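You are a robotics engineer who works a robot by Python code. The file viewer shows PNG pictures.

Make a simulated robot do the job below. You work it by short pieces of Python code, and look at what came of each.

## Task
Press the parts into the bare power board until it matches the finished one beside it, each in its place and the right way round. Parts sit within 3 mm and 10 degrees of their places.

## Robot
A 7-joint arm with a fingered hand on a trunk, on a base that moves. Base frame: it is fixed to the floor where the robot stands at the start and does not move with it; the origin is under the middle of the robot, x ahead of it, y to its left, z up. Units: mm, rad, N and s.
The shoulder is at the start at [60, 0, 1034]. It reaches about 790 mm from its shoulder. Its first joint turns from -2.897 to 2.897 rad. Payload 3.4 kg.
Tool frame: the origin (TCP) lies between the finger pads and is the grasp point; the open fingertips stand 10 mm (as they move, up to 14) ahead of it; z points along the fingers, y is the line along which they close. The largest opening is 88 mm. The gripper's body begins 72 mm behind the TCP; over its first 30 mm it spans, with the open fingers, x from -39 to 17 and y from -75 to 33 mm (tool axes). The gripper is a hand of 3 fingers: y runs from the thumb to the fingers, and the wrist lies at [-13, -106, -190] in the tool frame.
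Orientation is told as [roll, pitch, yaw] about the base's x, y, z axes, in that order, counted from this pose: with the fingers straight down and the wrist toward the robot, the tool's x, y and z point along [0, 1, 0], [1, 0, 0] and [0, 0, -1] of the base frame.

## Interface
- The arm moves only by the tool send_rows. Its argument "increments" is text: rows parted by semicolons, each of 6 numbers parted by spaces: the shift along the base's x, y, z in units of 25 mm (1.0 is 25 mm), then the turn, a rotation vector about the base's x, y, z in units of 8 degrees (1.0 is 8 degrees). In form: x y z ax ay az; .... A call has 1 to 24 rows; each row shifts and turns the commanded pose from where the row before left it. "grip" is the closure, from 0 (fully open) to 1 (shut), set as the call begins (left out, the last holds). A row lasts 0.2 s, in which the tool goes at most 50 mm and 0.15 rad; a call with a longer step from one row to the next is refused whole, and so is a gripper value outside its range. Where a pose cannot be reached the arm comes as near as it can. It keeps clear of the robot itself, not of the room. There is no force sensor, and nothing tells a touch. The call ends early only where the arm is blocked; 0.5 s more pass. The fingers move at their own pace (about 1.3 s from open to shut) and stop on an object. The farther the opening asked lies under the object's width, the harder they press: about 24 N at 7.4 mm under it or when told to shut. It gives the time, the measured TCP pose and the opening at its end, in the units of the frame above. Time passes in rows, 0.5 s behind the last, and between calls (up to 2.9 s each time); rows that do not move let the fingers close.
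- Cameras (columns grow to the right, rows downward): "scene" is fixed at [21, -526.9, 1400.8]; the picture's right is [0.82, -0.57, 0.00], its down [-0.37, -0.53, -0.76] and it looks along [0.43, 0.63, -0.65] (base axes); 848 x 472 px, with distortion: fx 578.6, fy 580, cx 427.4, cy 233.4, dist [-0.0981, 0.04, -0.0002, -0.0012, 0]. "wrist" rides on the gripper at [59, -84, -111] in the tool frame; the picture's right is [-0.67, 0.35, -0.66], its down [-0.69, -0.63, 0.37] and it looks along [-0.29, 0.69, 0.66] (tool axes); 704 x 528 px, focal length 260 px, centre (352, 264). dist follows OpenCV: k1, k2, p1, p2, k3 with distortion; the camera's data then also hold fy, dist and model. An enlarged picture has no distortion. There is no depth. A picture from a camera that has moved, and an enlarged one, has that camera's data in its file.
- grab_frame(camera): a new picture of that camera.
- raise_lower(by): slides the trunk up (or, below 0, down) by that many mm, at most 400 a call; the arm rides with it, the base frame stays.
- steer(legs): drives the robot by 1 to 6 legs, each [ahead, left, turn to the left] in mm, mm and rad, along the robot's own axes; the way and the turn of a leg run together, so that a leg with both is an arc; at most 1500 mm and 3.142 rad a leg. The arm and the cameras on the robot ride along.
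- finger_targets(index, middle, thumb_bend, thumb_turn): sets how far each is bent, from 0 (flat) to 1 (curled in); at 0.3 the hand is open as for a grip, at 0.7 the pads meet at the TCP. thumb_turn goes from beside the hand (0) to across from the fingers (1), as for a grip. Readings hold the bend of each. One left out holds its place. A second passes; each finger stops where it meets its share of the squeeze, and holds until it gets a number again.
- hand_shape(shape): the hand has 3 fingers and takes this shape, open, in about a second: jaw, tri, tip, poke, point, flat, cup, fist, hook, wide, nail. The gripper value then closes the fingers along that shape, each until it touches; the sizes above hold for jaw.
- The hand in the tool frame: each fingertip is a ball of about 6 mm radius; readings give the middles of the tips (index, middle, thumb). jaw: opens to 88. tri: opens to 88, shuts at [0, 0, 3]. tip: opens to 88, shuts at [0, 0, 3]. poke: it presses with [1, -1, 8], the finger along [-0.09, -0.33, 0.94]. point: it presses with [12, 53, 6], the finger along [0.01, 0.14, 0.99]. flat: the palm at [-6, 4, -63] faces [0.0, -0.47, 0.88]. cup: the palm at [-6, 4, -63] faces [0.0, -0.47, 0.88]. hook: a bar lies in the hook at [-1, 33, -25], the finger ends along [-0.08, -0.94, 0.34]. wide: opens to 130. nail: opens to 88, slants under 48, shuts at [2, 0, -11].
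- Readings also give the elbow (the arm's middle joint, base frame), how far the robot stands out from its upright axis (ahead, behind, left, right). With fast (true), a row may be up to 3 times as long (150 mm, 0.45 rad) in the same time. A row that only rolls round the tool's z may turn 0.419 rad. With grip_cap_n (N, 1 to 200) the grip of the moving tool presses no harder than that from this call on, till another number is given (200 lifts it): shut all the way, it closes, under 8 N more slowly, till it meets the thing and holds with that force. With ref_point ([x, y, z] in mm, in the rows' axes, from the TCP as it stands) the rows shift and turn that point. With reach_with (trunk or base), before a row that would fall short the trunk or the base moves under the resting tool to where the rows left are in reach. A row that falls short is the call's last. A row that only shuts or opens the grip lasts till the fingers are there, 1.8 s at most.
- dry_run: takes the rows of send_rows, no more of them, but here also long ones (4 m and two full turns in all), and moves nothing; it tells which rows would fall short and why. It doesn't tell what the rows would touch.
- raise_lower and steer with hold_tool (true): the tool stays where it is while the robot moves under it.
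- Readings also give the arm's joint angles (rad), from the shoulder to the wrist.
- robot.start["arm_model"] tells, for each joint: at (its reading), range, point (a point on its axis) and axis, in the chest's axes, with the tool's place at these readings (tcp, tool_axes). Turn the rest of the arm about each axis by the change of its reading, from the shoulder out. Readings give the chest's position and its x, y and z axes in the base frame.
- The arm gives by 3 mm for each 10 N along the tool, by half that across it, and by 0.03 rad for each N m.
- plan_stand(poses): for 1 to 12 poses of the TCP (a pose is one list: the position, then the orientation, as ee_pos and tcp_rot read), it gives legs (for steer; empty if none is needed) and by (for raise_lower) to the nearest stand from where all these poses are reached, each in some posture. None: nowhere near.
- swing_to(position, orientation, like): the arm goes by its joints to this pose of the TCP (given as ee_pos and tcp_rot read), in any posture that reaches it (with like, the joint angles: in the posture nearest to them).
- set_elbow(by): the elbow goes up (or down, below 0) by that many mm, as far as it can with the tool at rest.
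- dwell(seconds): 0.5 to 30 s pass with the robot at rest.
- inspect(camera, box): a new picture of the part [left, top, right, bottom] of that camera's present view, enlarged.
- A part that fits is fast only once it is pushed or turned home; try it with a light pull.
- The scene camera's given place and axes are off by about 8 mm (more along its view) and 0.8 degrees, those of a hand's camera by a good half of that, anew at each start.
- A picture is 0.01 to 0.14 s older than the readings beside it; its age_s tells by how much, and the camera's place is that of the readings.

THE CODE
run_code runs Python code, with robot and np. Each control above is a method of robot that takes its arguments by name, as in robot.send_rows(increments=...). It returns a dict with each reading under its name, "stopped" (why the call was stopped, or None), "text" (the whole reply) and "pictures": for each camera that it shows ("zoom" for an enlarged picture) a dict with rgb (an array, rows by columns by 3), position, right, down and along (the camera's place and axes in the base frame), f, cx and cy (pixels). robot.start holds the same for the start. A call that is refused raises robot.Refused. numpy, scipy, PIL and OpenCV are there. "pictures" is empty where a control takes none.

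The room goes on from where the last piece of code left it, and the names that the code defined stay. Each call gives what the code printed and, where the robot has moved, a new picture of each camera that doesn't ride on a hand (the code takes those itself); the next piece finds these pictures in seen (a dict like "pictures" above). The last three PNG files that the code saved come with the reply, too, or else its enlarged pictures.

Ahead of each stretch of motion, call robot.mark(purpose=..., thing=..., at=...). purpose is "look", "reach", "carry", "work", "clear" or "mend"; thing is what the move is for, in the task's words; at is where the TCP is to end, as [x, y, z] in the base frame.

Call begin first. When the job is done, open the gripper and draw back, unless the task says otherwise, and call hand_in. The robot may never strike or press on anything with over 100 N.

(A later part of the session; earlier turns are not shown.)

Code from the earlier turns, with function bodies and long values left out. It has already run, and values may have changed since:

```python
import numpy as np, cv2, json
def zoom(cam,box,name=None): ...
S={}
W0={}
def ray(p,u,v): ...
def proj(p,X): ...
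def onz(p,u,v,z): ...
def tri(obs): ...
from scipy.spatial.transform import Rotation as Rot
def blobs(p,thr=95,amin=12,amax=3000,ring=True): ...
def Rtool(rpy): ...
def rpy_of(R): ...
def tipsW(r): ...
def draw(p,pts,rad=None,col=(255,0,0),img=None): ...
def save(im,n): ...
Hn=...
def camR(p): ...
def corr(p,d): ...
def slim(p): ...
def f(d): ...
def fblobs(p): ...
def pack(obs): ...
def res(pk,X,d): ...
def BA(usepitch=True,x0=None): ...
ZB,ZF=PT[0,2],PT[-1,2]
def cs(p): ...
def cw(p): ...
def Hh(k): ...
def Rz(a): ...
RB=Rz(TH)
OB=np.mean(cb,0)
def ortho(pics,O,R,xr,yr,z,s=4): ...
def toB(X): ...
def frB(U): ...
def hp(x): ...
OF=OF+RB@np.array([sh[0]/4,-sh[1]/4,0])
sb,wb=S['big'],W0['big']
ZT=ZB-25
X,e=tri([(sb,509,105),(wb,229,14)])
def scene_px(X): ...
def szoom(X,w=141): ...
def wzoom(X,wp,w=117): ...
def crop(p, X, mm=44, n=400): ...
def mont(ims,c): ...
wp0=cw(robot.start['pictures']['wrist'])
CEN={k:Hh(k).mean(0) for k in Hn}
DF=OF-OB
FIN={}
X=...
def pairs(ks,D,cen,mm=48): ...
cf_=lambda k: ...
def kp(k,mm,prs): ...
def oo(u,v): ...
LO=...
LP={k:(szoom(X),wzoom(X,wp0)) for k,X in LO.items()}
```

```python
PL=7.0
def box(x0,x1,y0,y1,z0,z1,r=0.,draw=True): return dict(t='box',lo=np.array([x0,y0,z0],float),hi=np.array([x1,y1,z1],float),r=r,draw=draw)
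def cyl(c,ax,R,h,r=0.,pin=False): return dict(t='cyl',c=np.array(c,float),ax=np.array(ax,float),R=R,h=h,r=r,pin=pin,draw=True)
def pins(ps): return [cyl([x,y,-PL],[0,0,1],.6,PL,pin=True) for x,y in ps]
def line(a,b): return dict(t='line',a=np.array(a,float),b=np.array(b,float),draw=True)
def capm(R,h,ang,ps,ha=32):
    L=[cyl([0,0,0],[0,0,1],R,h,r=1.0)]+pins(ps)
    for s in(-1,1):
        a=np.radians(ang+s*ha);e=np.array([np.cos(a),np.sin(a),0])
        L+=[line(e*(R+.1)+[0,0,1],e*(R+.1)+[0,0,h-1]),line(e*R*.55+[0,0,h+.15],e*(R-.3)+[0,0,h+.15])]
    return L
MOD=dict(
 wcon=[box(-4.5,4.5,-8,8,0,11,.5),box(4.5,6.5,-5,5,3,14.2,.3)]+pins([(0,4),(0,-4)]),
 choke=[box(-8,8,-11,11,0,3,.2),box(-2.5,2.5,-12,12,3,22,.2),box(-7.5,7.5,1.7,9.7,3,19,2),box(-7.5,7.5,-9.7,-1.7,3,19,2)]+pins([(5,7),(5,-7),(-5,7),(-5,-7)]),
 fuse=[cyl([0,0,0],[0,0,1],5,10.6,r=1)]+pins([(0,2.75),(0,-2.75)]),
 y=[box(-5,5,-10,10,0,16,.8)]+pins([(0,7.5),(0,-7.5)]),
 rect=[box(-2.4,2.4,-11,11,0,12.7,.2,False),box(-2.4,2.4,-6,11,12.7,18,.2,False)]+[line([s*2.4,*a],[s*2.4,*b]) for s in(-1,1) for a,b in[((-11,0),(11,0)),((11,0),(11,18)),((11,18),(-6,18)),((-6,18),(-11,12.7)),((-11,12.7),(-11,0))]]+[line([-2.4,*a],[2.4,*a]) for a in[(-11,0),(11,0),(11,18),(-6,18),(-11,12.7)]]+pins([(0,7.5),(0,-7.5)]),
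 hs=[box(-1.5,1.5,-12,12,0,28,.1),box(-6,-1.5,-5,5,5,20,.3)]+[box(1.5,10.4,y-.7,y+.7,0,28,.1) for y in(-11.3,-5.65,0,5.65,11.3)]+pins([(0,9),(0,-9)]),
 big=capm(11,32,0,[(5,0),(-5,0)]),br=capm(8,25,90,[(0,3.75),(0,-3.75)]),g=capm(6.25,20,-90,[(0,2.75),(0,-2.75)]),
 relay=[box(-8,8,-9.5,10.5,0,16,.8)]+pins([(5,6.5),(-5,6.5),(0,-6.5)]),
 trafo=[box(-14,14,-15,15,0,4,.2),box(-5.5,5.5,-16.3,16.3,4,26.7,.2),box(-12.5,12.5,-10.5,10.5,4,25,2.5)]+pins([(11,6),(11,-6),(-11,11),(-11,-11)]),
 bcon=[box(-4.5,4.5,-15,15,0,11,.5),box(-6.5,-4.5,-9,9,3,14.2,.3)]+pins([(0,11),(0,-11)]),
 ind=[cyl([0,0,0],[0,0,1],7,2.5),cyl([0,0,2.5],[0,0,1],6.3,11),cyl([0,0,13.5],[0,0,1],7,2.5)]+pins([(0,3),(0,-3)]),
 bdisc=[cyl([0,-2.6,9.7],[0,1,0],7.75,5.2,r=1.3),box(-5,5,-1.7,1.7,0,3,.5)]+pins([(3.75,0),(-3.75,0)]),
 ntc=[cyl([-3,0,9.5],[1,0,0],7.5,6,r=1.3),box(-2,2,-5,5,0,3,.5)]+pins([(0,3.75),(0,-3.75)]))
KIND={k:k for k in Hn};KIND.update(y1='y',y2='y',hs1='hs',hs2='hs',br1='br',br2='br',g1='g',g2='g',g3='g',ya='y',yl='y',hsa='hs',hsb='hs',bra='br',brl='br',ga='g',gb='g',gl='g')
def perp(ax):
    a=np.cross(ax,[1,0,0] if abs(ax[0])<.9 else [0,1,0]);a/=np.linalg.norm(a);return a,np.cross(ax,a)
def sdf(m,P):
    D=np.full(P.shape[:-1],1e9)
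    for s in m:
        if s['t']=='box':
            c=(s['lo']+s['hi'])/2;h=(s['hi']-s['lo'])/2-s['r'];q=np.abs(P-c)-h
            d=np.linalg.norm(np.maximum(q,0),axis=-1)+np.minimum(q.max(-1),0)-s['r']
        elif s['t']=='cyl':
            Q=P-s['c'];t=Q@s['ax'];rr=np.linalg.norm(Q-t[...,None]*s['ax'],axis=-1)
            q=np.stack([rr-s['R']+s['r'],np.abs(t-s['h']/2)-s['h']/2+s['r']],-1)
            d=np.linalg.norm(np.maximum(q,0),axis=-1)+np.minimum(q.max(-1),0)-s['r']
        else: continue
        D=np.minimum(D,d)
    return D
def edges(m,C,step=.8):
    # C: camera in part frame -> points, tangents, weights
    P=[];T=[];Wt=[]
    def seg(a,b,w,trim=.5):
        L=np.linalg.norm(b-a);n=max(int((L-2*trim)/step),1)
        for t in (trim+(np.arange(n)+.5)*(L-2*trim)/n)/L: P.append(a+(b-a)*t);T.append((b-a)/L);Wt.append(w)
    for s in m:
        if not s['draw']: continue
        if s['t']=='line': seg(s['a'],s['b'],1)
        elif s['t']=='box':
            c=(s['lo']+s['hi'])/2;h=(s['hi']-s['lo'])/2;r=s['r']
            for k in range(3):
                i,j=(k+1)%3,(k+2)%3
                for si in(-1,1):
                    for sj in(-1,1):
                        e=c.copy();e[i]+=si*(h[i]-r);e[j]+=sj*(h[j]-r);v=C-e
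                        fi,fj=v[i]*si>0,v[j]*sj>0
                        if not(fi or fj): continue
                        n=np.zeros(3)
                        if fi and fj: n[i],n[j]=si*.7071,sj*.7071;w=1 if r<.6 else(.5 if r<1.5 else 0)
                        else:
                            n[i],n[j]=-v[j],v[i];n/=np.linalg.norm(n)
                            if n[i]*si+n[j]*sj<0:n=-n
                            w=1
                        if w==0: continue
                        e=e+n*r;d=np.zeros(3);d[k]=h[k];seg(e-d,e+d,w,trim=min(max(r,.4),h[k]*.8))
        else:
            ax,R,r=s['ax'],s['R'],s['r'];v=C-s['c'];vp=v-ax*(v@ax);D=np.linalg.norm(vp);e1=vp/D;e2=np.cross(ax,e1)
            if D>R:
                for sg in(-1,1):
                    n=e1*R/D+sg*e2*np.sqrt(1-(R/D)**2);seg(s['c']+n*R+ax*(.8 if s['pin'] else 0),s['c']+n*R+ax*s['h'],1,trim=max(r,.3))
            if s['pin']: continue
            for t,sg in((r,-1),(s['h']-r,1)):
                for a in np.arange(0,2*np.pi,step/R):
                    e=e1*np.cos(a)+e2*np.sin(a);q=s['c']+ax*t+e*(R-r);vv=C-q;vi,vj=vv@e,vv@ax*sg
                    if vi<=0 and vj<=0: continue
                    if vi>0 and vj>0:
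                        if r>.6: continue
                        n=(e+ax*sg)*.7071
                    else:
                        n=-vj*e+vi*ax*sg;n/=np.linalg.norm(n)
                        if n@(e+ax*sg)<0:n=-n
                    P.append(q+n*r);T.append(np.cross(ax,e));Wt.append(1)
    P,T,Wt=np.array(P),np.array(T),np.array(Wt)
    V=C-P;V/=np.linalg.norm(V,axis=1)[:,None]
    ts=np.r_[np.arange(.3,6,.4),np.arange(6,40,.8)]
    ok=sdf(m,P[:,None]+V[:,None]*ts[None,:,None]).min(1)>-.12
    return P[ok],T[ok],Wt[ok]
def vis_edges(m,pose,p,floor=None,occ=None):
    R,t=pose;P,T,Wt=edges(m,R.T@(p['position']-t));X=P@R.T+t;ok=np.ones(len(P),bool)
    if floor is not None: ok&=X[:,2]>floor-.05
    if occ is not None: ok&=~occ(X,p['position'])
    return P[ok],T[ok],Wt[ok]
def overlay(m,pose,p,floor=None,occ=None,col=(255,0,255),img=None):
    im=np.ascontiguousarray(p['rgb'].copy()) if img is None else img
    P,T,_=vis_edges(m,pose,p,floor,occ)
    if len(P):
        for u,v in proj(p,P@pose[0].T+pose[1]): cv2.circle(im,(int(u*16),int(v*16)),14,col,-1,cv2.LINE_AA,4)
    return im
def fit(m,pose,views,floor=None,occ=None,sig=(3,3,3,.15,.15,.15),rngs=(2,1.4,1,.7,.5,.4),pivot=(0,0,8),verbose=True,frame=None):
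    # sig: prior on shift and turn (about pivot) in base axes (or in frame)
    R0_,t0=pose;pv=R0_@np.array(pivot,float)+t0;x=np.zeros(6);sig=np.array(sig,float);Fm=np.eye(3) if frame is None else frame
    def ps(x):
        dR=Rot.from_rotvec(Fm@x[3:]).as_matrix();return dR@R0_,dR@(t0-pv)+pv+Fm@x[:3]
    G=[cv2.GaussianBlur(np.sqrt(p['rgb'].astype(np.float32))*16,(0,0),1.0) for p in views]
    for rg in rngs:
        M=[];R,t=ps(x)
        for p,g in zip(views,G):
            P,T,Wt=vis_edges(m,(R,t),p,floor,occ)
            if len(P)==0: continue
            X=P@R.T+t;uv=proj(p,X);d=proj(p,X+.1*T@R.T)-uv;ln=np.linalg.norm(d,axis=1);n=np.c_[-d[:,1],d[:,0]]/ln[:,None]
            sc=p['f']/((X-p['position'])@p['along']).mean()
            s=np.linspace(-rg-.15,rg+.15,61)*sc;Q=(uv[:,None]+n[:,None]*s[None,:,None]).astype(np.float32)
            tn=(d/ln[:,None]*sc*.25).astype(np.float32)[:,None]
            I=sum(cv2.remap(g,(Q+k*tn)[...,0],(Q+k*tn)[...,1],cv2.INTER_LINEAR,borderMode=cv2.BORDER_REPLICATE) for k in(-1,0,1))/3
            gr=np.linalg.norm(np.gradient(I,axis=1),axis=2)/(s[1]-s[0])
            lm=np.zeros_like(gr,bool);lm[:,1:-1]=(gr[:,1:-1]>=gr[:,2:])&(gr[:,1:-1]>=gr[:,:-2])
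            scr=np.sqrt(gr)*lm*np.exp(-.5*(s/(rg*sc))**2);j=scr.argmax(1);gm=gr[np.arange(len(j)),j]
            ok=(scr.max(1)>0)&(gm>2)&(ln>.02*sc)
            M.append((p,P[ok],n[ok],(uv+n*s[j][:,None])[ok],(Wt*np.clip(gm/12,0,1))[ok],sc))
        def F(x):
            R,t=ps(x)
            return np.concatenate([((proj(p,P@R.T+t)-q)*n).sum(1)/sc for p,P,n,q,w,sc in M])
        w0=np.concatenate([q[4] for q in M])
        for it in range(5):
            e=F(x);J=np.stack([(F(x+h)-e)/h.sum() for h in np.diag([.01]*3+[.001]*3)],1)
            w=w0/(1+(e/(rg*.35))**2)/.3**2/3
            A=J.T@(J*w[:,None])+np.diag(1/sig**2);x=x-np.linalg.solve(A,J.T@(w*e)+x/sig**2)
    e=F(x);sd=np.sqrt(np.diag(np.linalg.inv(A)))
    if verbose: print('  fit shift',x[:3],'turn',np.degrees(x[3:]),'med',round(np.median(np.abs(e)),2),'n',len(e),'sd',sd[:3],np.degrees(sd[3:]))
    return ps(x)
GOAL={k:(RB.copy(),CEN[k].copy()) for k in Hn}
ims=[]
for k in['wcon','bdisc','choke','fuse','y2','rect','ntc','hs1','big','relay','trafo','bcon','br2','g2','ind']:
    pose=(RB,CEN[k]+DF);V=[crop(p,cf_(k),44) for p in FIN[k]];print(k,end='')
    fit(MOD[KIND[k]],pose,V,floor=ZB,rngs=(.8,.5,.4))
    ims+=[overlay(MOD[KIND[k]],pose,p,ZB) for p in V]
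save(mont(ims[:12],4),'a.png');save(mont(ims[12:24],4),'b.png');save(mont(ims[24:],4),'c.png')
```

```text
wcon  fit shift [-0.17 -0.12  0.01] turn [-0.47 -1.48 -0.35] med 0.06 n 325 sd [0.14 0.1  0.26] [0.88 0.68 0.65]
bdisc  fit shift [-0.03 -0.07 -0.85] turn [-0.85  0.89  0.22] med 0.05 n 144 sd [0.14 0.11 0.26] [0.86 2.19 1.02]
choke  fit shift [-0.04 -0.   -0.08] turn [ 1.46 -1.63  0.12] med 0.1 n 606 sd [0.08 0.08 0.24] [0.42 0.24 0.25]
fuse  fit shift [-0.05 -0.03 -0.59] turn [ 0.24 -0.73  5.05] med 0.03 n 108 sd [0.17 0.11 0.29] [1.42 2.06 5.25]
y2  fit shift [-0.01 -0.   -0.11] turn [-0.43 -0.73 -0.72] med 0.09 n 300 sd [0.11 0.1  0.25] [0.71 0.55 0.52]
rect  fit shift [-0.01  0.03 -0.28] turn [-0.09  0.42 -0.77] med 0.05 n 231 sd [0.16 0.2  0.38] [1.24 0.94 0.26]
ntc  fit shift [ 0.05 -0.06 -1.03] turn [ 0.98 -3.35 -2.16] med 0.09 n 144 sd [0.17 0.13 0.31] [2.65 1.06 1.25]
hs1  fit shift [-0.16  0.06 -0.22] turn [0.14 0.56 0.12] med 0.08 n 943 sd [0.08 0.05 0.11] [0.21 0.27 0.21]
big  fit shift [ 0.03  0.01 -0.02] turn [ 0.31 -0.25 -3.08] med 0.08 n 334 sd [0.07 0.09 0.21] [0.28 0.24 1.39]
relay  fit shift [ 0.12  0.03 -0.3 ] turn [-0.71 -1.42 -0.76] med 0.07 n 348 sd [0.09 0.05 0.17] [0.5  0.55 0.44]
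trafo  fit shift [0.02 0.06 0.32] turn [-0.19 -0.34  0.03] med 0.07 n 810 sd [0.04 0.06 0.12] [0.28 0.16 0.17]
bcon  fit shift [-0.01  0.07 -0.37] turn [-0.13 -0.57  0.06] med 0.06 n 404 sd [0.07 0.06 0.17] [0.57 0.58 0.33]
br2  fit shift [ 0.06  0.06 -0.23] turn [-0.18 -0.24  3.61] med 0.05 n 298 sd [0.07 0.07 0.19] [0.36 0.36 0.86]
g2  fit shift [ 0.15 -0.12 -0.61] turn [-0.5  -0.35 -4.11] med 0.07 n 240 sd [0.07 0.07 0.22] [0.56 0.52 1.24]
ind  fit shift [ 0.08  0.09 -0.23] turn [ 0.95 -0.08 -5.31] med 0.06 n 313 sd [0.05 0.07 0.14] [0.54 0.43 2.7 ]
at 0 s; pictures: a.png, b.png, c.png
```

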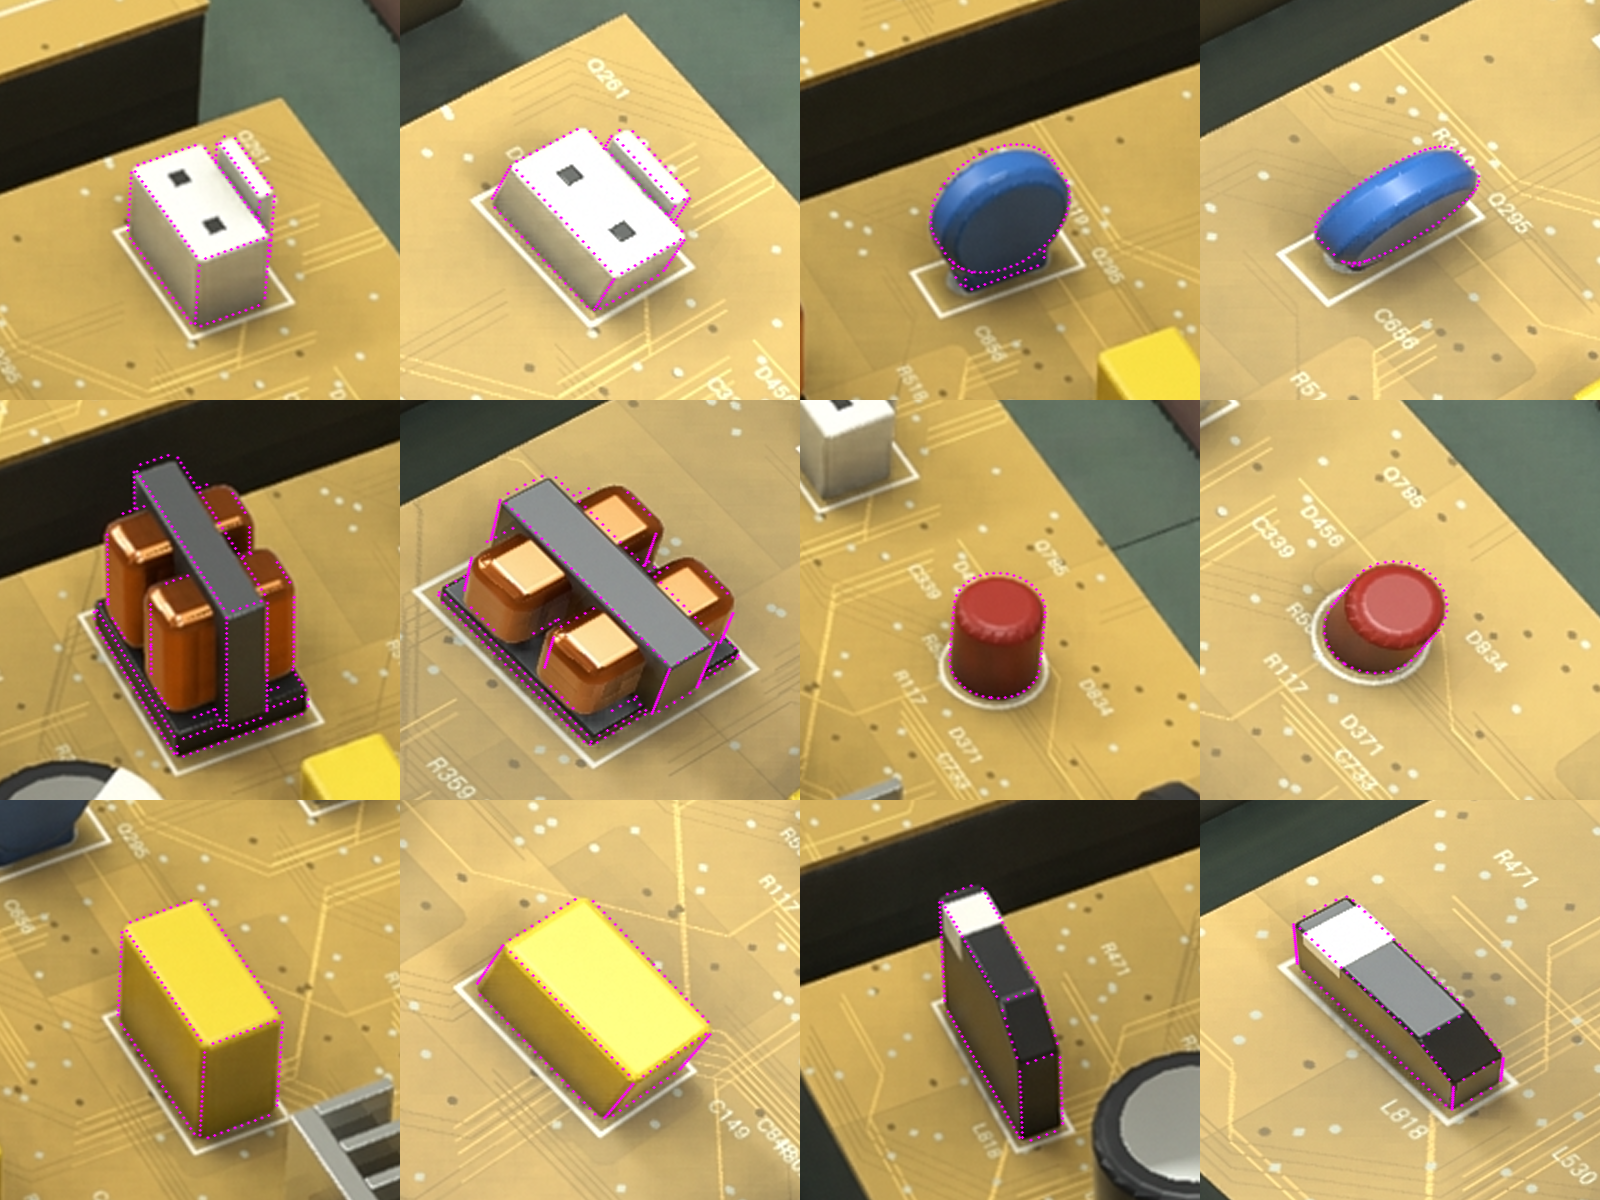

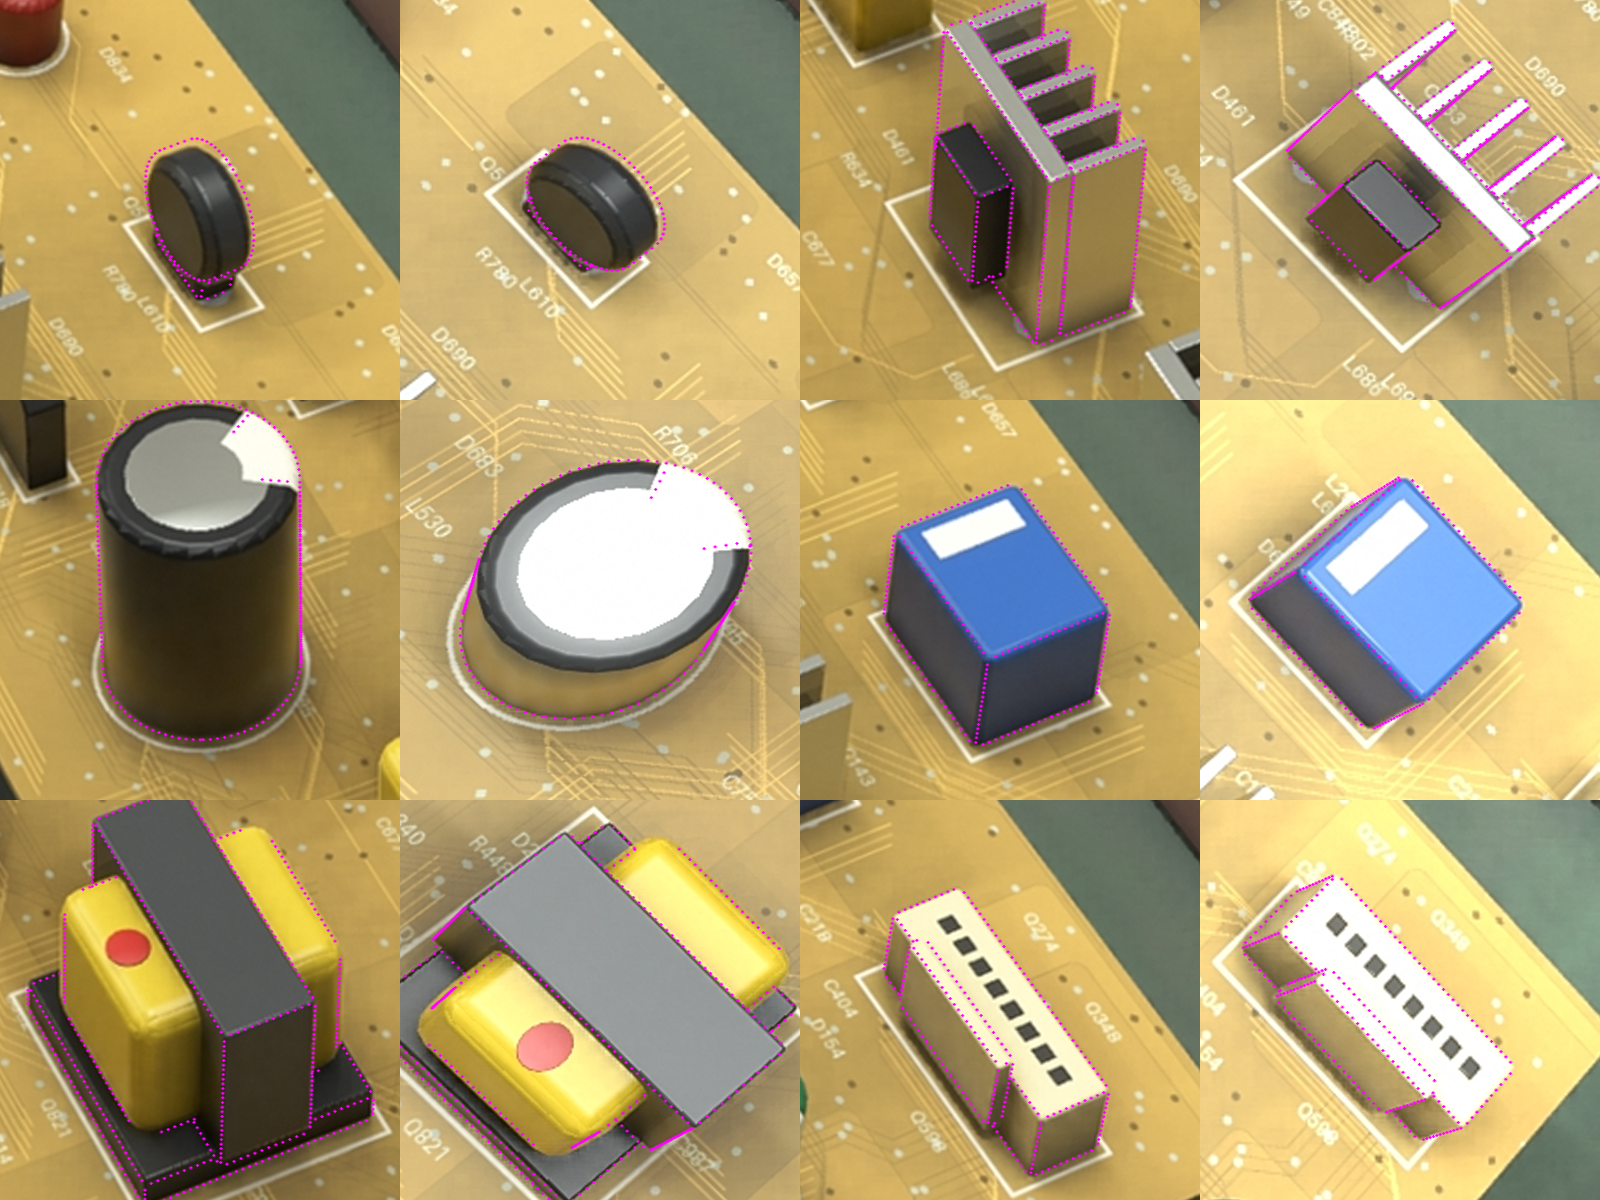

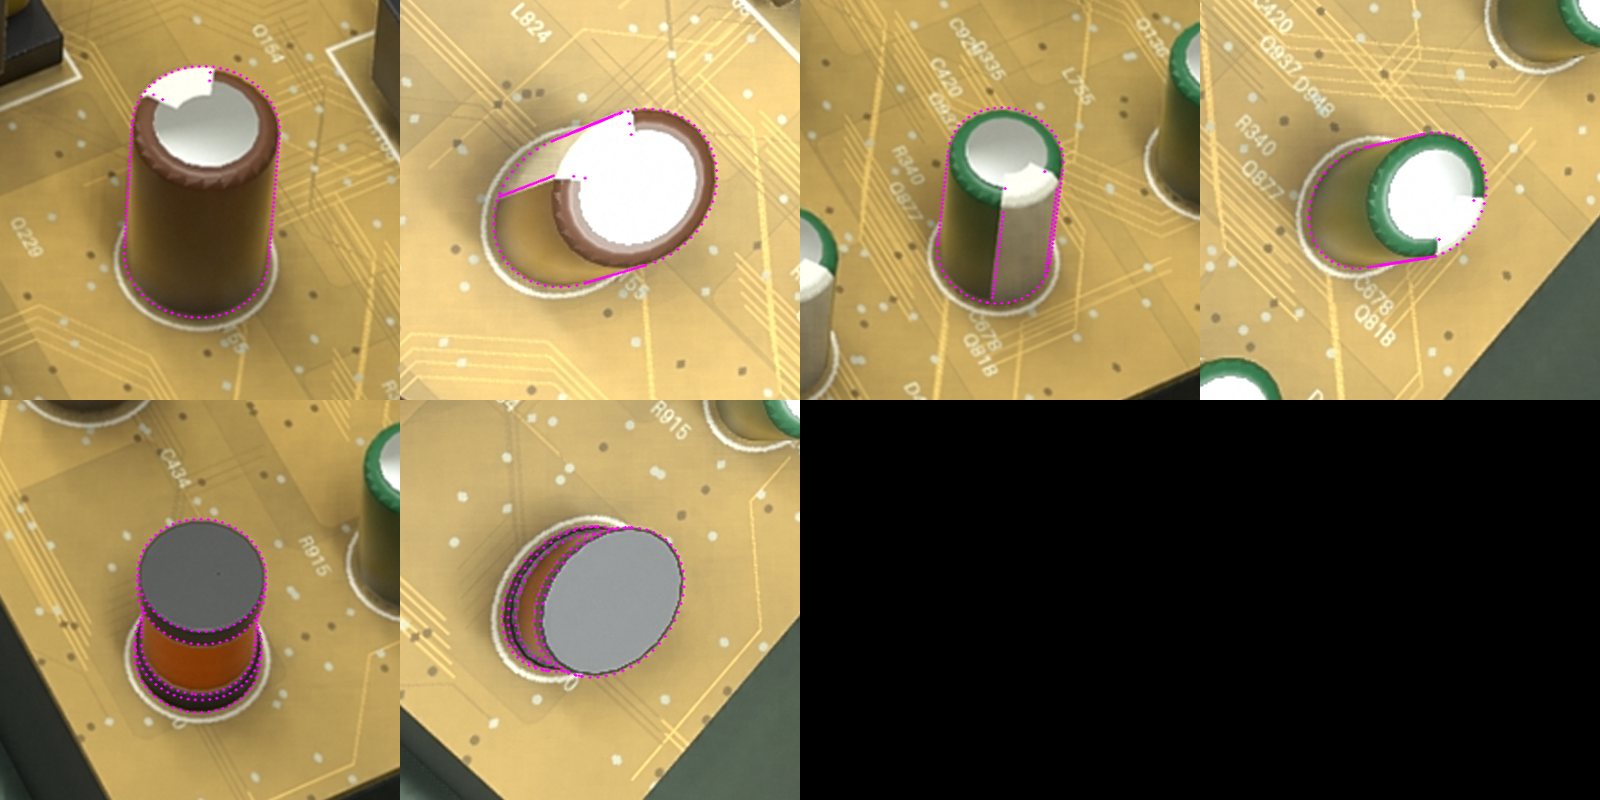

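```python
MOD.update(fuse=[cyl([0,0,0],[0,0,1],5,10,r=1)]+pins([(0,2.75),(0,-2.75)]),
 big=capm(11,32,0,[(5,0),(-5,0)],35),br=capm(8,25,90,[(0,3.75),(0,-3.75)],35),g=capm(6.25,20,-90,[(0,2.75),(0,-2.75)],35),
 bdisc=[cyl([0,-2.6,9],[0,1,0],7.75,5.2,r=1.3),box(-5,5,-1.7,1.7,0,3,.5)]+pins([(3.75,0),(-3.75,0)]),
 ntc=[cyl([-3,0,8.6],[1,0,0],7.0,6,r=1.3),box(-2,2,-5,5,0,3,.5)]+pins([(0,3.75),(0,-3.75)]),
 trafo=[box(-14,14,-15.2,15.2,0,5,.2),box(-5.5,5.5,-16.3,16.3,5,27,.2),box(-13,13,-10.3,10.3,5,25,2.5)]+pins([(11,6),(11,-6),(-11,11),(-11,-11)]),
 choke=[box(-8,8,-11,11,0,3.5,.2),box(-2.5,2.5,-12,12,3.5,21.7,.2),box(-7.8,7.8,1.5,9.5,3.5,19,2),box(-7.8,7.8,-9.5,-1.5,3.5,19,2)]+pins([(5,7),(5,-7),(-5,7),(-5,-7)]))
LV={k:[crop(p,LO[k],50) for p in LP[k]] for k in LO}
def T2(k,a,b,c,d): return tri([(LV[k][0],a%400,b%400),(LV[k][1],c%400,d%400)])[0]
def stand(top,off,yaw):
    R=RB@Rz(np.radians(yaw));return R,top-R@np.array(off,float)
def frame_zy(z,y):
    z=z/np.linalg.norm(z);y=y-z*(y@z);y/=np.linalg.norm(y);return np.stack([np.cross(y,z),y,z],1)
P0={}
P0['ya']=stand(T2('ya',188,163,597,175),[0,0,16],0)
P0['bdisc']=stand(T2('bdisc',1009,207,1421,225),[0,0,9],0)
P0['ga']=stand(T2('ga',997,972,1413,990),[0,0,20],90)
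P0['gb']=stand(T2('gb',997,972,1422,1005),[0,0,20],180)
P0['hsa']=stand(T2('hsa',1016,1398,1474,1456),[-1.5,-12,28],0)
P0['hsb']=stand(T2('hsb',1088,179,1533,236),[-1.5,12,28],180)
P0['big']=stand(T2('big',212,104,661,149),[0,0,32],90)
P0['fuse']=stand(T2('fuse',197,590,610,604),[0,0,10],0)
P0['rect']=stand(T2('rect',933,697,1342,709),[-2.4,11,0],90)
P0['relay']=stand(T2('relay',191,170,626,198),[0,.5,16],0)
P0['wcon']=stand(T2('wcon',987,197,1411,219),[0,0,11],0)
P0['trafo']=stand(T2('trafo',190,553,642,614),[0,0,27],90)
P0['bra']=stand(T2('bra',1015,551,1457,594),[0,0,25],180)
a=T2('choke',161,888,617,925);b=T2('choke',237,1032,703,1098);y=a-b;print(a,b)
R=frame_zy(np.array([0,0,1.]),y);P0['choke']=(R,(a+b)/2-R@[0,0,21.7])
def lying(k,t1,t2,b1,b2):
    A,B,a,b=T2(k,*t1),T2(k,*t2),T2(k,*b1),T2(k,*b2);print(k,'pins',np.linalg.norm(A-a),np.linalg.norm(B-b),np.linalg.norm(a-b),(a+b)/2)
    return frame_zy((a+b)-(A+B),a-b),(a+b)/2
P0['gl']=lying('gl',(1117,666,1557,714),(1096,680,1538,729),(1079,652,1508,686),(1057,665,1489,703))
P0['yl']=lying('yl',(320,1048,738,1092),(252,1104,684,1155),(282,1033,694,1062),(214,1089,638,1124))
P0['ntc']=lying('ntc',(287,1466,693,1484),(245,1491,658,1516),(252,1444,654,1454),(210,1468,618,1484))
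P0['ind']=lying('ind',(179,1080,614,1118),(173,1111,593,1138),(185,1043,614,1075),(180,1072,592,1096))
a=T2('brl',105,664,515,672);print('brl top',a)
z=np.array([np.cos(np.radians(180)),np.sin(np.radians(180)),0]);R=frame_zy(z,np.array([0,-1,-.1]));P0['brl']=(R,a-25*z)
A=[T2('bcon',860,975,1213,957),T2('bcon',917,936,1276,909),T2('bcon',1087,1051,1514,1071),T2('bcon',1030,1092,1457,1119)];print(toB(A))
R=frame_zy(A[1]+A[2]-A[0]-A[3],A[3]+A[2]-A[0]-A[1]);print(R);P0['bcon']=(R,np.mean(A,0)-R@[4.5,0,5.5])
ims=[];POSE={}
for k in LO:
    m=MOD[KIND[k]];fl=ZF if k!='bcon' else None;print(k,end='')
    up=k not in('gl','yl','ntc','ind','brl','bcon')
    ps_=P0[k]
    if up and k!='choke': ps_=(ps_[0],np.r_[ps_[1][:2],ZF])
    POSE[k]=fit(m,ps_,LV[k] if k!='brl' else LV[k][1:],floor=fl,sig=(2,2,.5,.01,.01,.1) if up else (2,2,.7,.15,.15,.15))
    ims+=[overlay(m,POSE[k],p,fl) for p in LV[k]]
for k in LO: print(k,toB(POSE[k][1]),'axis',POSE[k][0][:,2]@RB,'y',POSE[k][0][:,1]@RB)
save(mont(ims[:16],4),'a.png');save(mont(ims[16:28],4),'b.png');save(mont(ims[28:],4),'c.png')
```

```text
[ 568.36 -235.63  802.49] [ 557.73 -256.69  802.54]
gl pins 5.768689435461224 5.3716439596250085 5.152261757672276 [517.55  76.63 781.88]
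yl pins 5.569440956469634 5.795794212447758 15.570744926878403 [599.12  72.39 780.92]
ntc pins 5.458826549586652 5.631012978155267 7.76556261192323 [557.58 -14.51 778.86]
ind pins 5.625322164012646 5.6357671476597915 5.25244029203572 [ 550.29 -147.25  783.29]
brl top [601.44 115.83 783.76]
[[ 88.14 -21.99 751.42]
 [ 97.94 -18.73 751.68]
 [107.01 -46.91 751.75]
 [ 97.47 -49.88 751.08]]
[[-0.04  0.16  0.99]
 [-0.01 -0.99  0.16]
 [ 1.   -0.    0.05]]
ya  fit shift [ 0.2  -0.01 -0.14] turn [-0.21 -0.22 -2.03] med 0.06 n 300 sd [0.23 0.23 0.29] [0.42 0.4  0.41]
bdisc  fit shift [-0.12 -0.14  0.04] turn [-0.15  0.04  0.72] med 0.07 n 174 sd [0.25 0.22 0.27] [0.48 0.55 1.04]
brl  fit shift [0.46 0.09 0.01] turn [ 7.89  2.94 -0.18] med 0.02 n 152 sd [0.66 0.39 0.62] [0.85 1.2  0.69]
gl  fit shift [-0.12  0.27  0.43] turn [ 0.99  3.57 -0.93] med 0.08 n 324 sd [0.24 0.22 0.29] [1.17 0.89 1.26]
yl  fit shift [-0.03  0.48  0.19] turn [4.84 0.48 3.02] med 0.05 n 349 sd [0.22 0.16 0.22] [0.55 0.49 0.41]
ga  fit shift [-0.55 -0.63  0.14] turn [ 0.06 -0.06 -2.39] med 0.05 n 213 sd [0.16 0.12 0.22] [0.42 0.46 3.17]
ntc  fit shift [ 0.47  0.16 -0.25] turn [-4.01 -1.97 -3.96] med 0.09 n 225 sd [0.23 0.15 0.27] [1.18 1.33 1.14]
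hsa  fit shift [-0.59 -0.03 -0.08] turn [-0.37 -0.21 -0.85] med 0.08 n 972 sd [0.11 0.07 0.11] [0.2  0.27 0.23]
big  fit shift [0.44 0.24 0.11] turn [-0.05 -0.3   0.49] med 0.08 n 374 sd [0.13 0.08 0.15] [0.25 0.36 1.17]
hsb  fit shift [ 0.34 -0.14 -0.2 ] turn [-0.25 -0.   -0.63] med 0.07 n 1344 sd [0.08 0.05 0.11] [0.15 0.31 0.21]
fuse  fit shift [-0.15 -0.23 -0.04] turn [-0.01  0.01 -0.73] med 0.06 n 120 sd [0.18 0.1  0.21] [0.54 0.56 5.5 ]
rect  fit shift [-0.31  0.15  0.25] turn [ 0.14 -0.21  0.32] med 0.05 n 291 sd [0.13 0.05 0.14] [0.29 0.43 0.3 ]
ind  fit shift [ 0.36 -0.54 -2.2 ] turn [-8.67  7.81 -3.8 ] med 0.08 n 451 sd [0.11 0.06 0.13] [1.23 1.03 0.35]
gb  fit shift [ 0.51  0.25 -0.14] turn [-0.08 -0.17  1.58] med 0.06 n 234 sd [0.11 0.06 0.17] [0.36 0.45 1.69]
relay  fit shift [ 0.09  0.11 -0.14] turn [-0.04 -0.12 -0.09] med 0.12 n 312 sd [0.14 0.07 0.17] [0.43 0.43 0.62]
wcon  fit shift [ 0.5   0.02 -0.06] turn [-0.09 -0.34 -0.43] med 0.09 n 293 sd [0.16 0.07 0.17] [0.5  0.49 0.78]
trafo  fit shift [ 0.23  0.03 -0.29] turn [-0.2  -0.07 -0.2 ] med 0.08 n 725 sd [0.07 0.04 0.08] [0.18 0.25 0.17]
bra  fit shift [-0.16 -0.36 -0.2 ] turn [ 0.   -0.23 -0.73] med 0.08 n 323 sd [0.11 0.06 0.15] [0.31 0.4  0.8 ]
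choke  fit shift [0.16 0.09 0.43] turn [-0.27 -1.13 -0.61] med 0.13 n 613 sd [0.09 0.05 0.12] [0.29 0.31 0.36]
bcon  fit shift [-0.41 -0.04  0.33] turn [-0.48  2.15  0.08] med 0.05 n 354 sd [0.14 0.13 0.22] [0.48 0.65 0.42]
ya [140.18  70.6  775.27] axis [-0.  0.  1.] y [ 0.04  1.   -0.  ]
bdisc [195.08  70.5  775.45] axis [0. 0. 1.] y [-0.01  1.   -0.  ]
brl [244.39  69.83 783.36] axis [-0.99 -0.15  0.05] y [ 0.14 -0.96 -0.23]
gl [142.08  14.46 782.  ] axis [-0.49  0.87  0.  ] y [ 0.84  0.47 -0.27]
yl [223.89  23.18 780.44] axis [-0.44  0.9   0.  ] y [ 0.9   0.44 -0.01]
ga [140.17 -53.41 775.55] axis [-0. -0.  1.] y [-1.    0.04 -0.  ]
ntc [195.76 -69.61 779.2 ] axis [-0.27  0.96 -0.02] y [ 0.96  0.27 -0.01]
hsa [250.22 -53.36 775.33] axis [-0.    0.01  1.  ] y [ 0.01  1.   -0.01]
big [ 195.35 -115.32  775.52] axis [-0.01  0.    1.  ] y [-1.   -0.01 -0.01]
hsb [ 250.26 -115.39  775.21] axis [-0.  0.  1.] y [-0.01 -1.    0.  ]
fuse [ 195.13 -177.34  775.37] axis [0. 0. 1.] y [ 0.01  1.   -0.  ]
rect [ 250.04 -177.31  775.66] axis [-0. -0.  1.] y [-1.   -0.01 -0.  ]
ind [ 208.92 -202.19  782.69] axis [ 0.71  0.71 -0.02] y [-0.02  0.04  1.  ]
gb [ 140.36 -239.29  775.27] axis [-0.  0.  1.] y [ 0.03 -1.    0.  ]
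relay [ 195.35 -239.77  775.27] axis [-0.  0.  1.] y [ 0.  1. -0.]
wcon [ 250.19 -239.22  775.35] axis [-0.01  0.    1.  ] y [ 0.01  1.   -0.  ]
trafo [ 140.3  -301.32  775.12] axis [-0.  0.  1.] y [-1.  0. -0.]
bra [ 195.33 -301.29  775.21] axis [-0. -0.  1.] y [-0.01 -1.   -0.  ]
choke [ 236.98 -297.66  781.25] axis [-0.02  0.    1.  ] y [0.32 0.95 0.  ]
bcon [ 92.19 -36.1  747.38] axis [0.95 0.31 0.01] y [ 0.31 -0.95 -0.  ]
at 0 s; pictures: a.png, b.png, c.png
```

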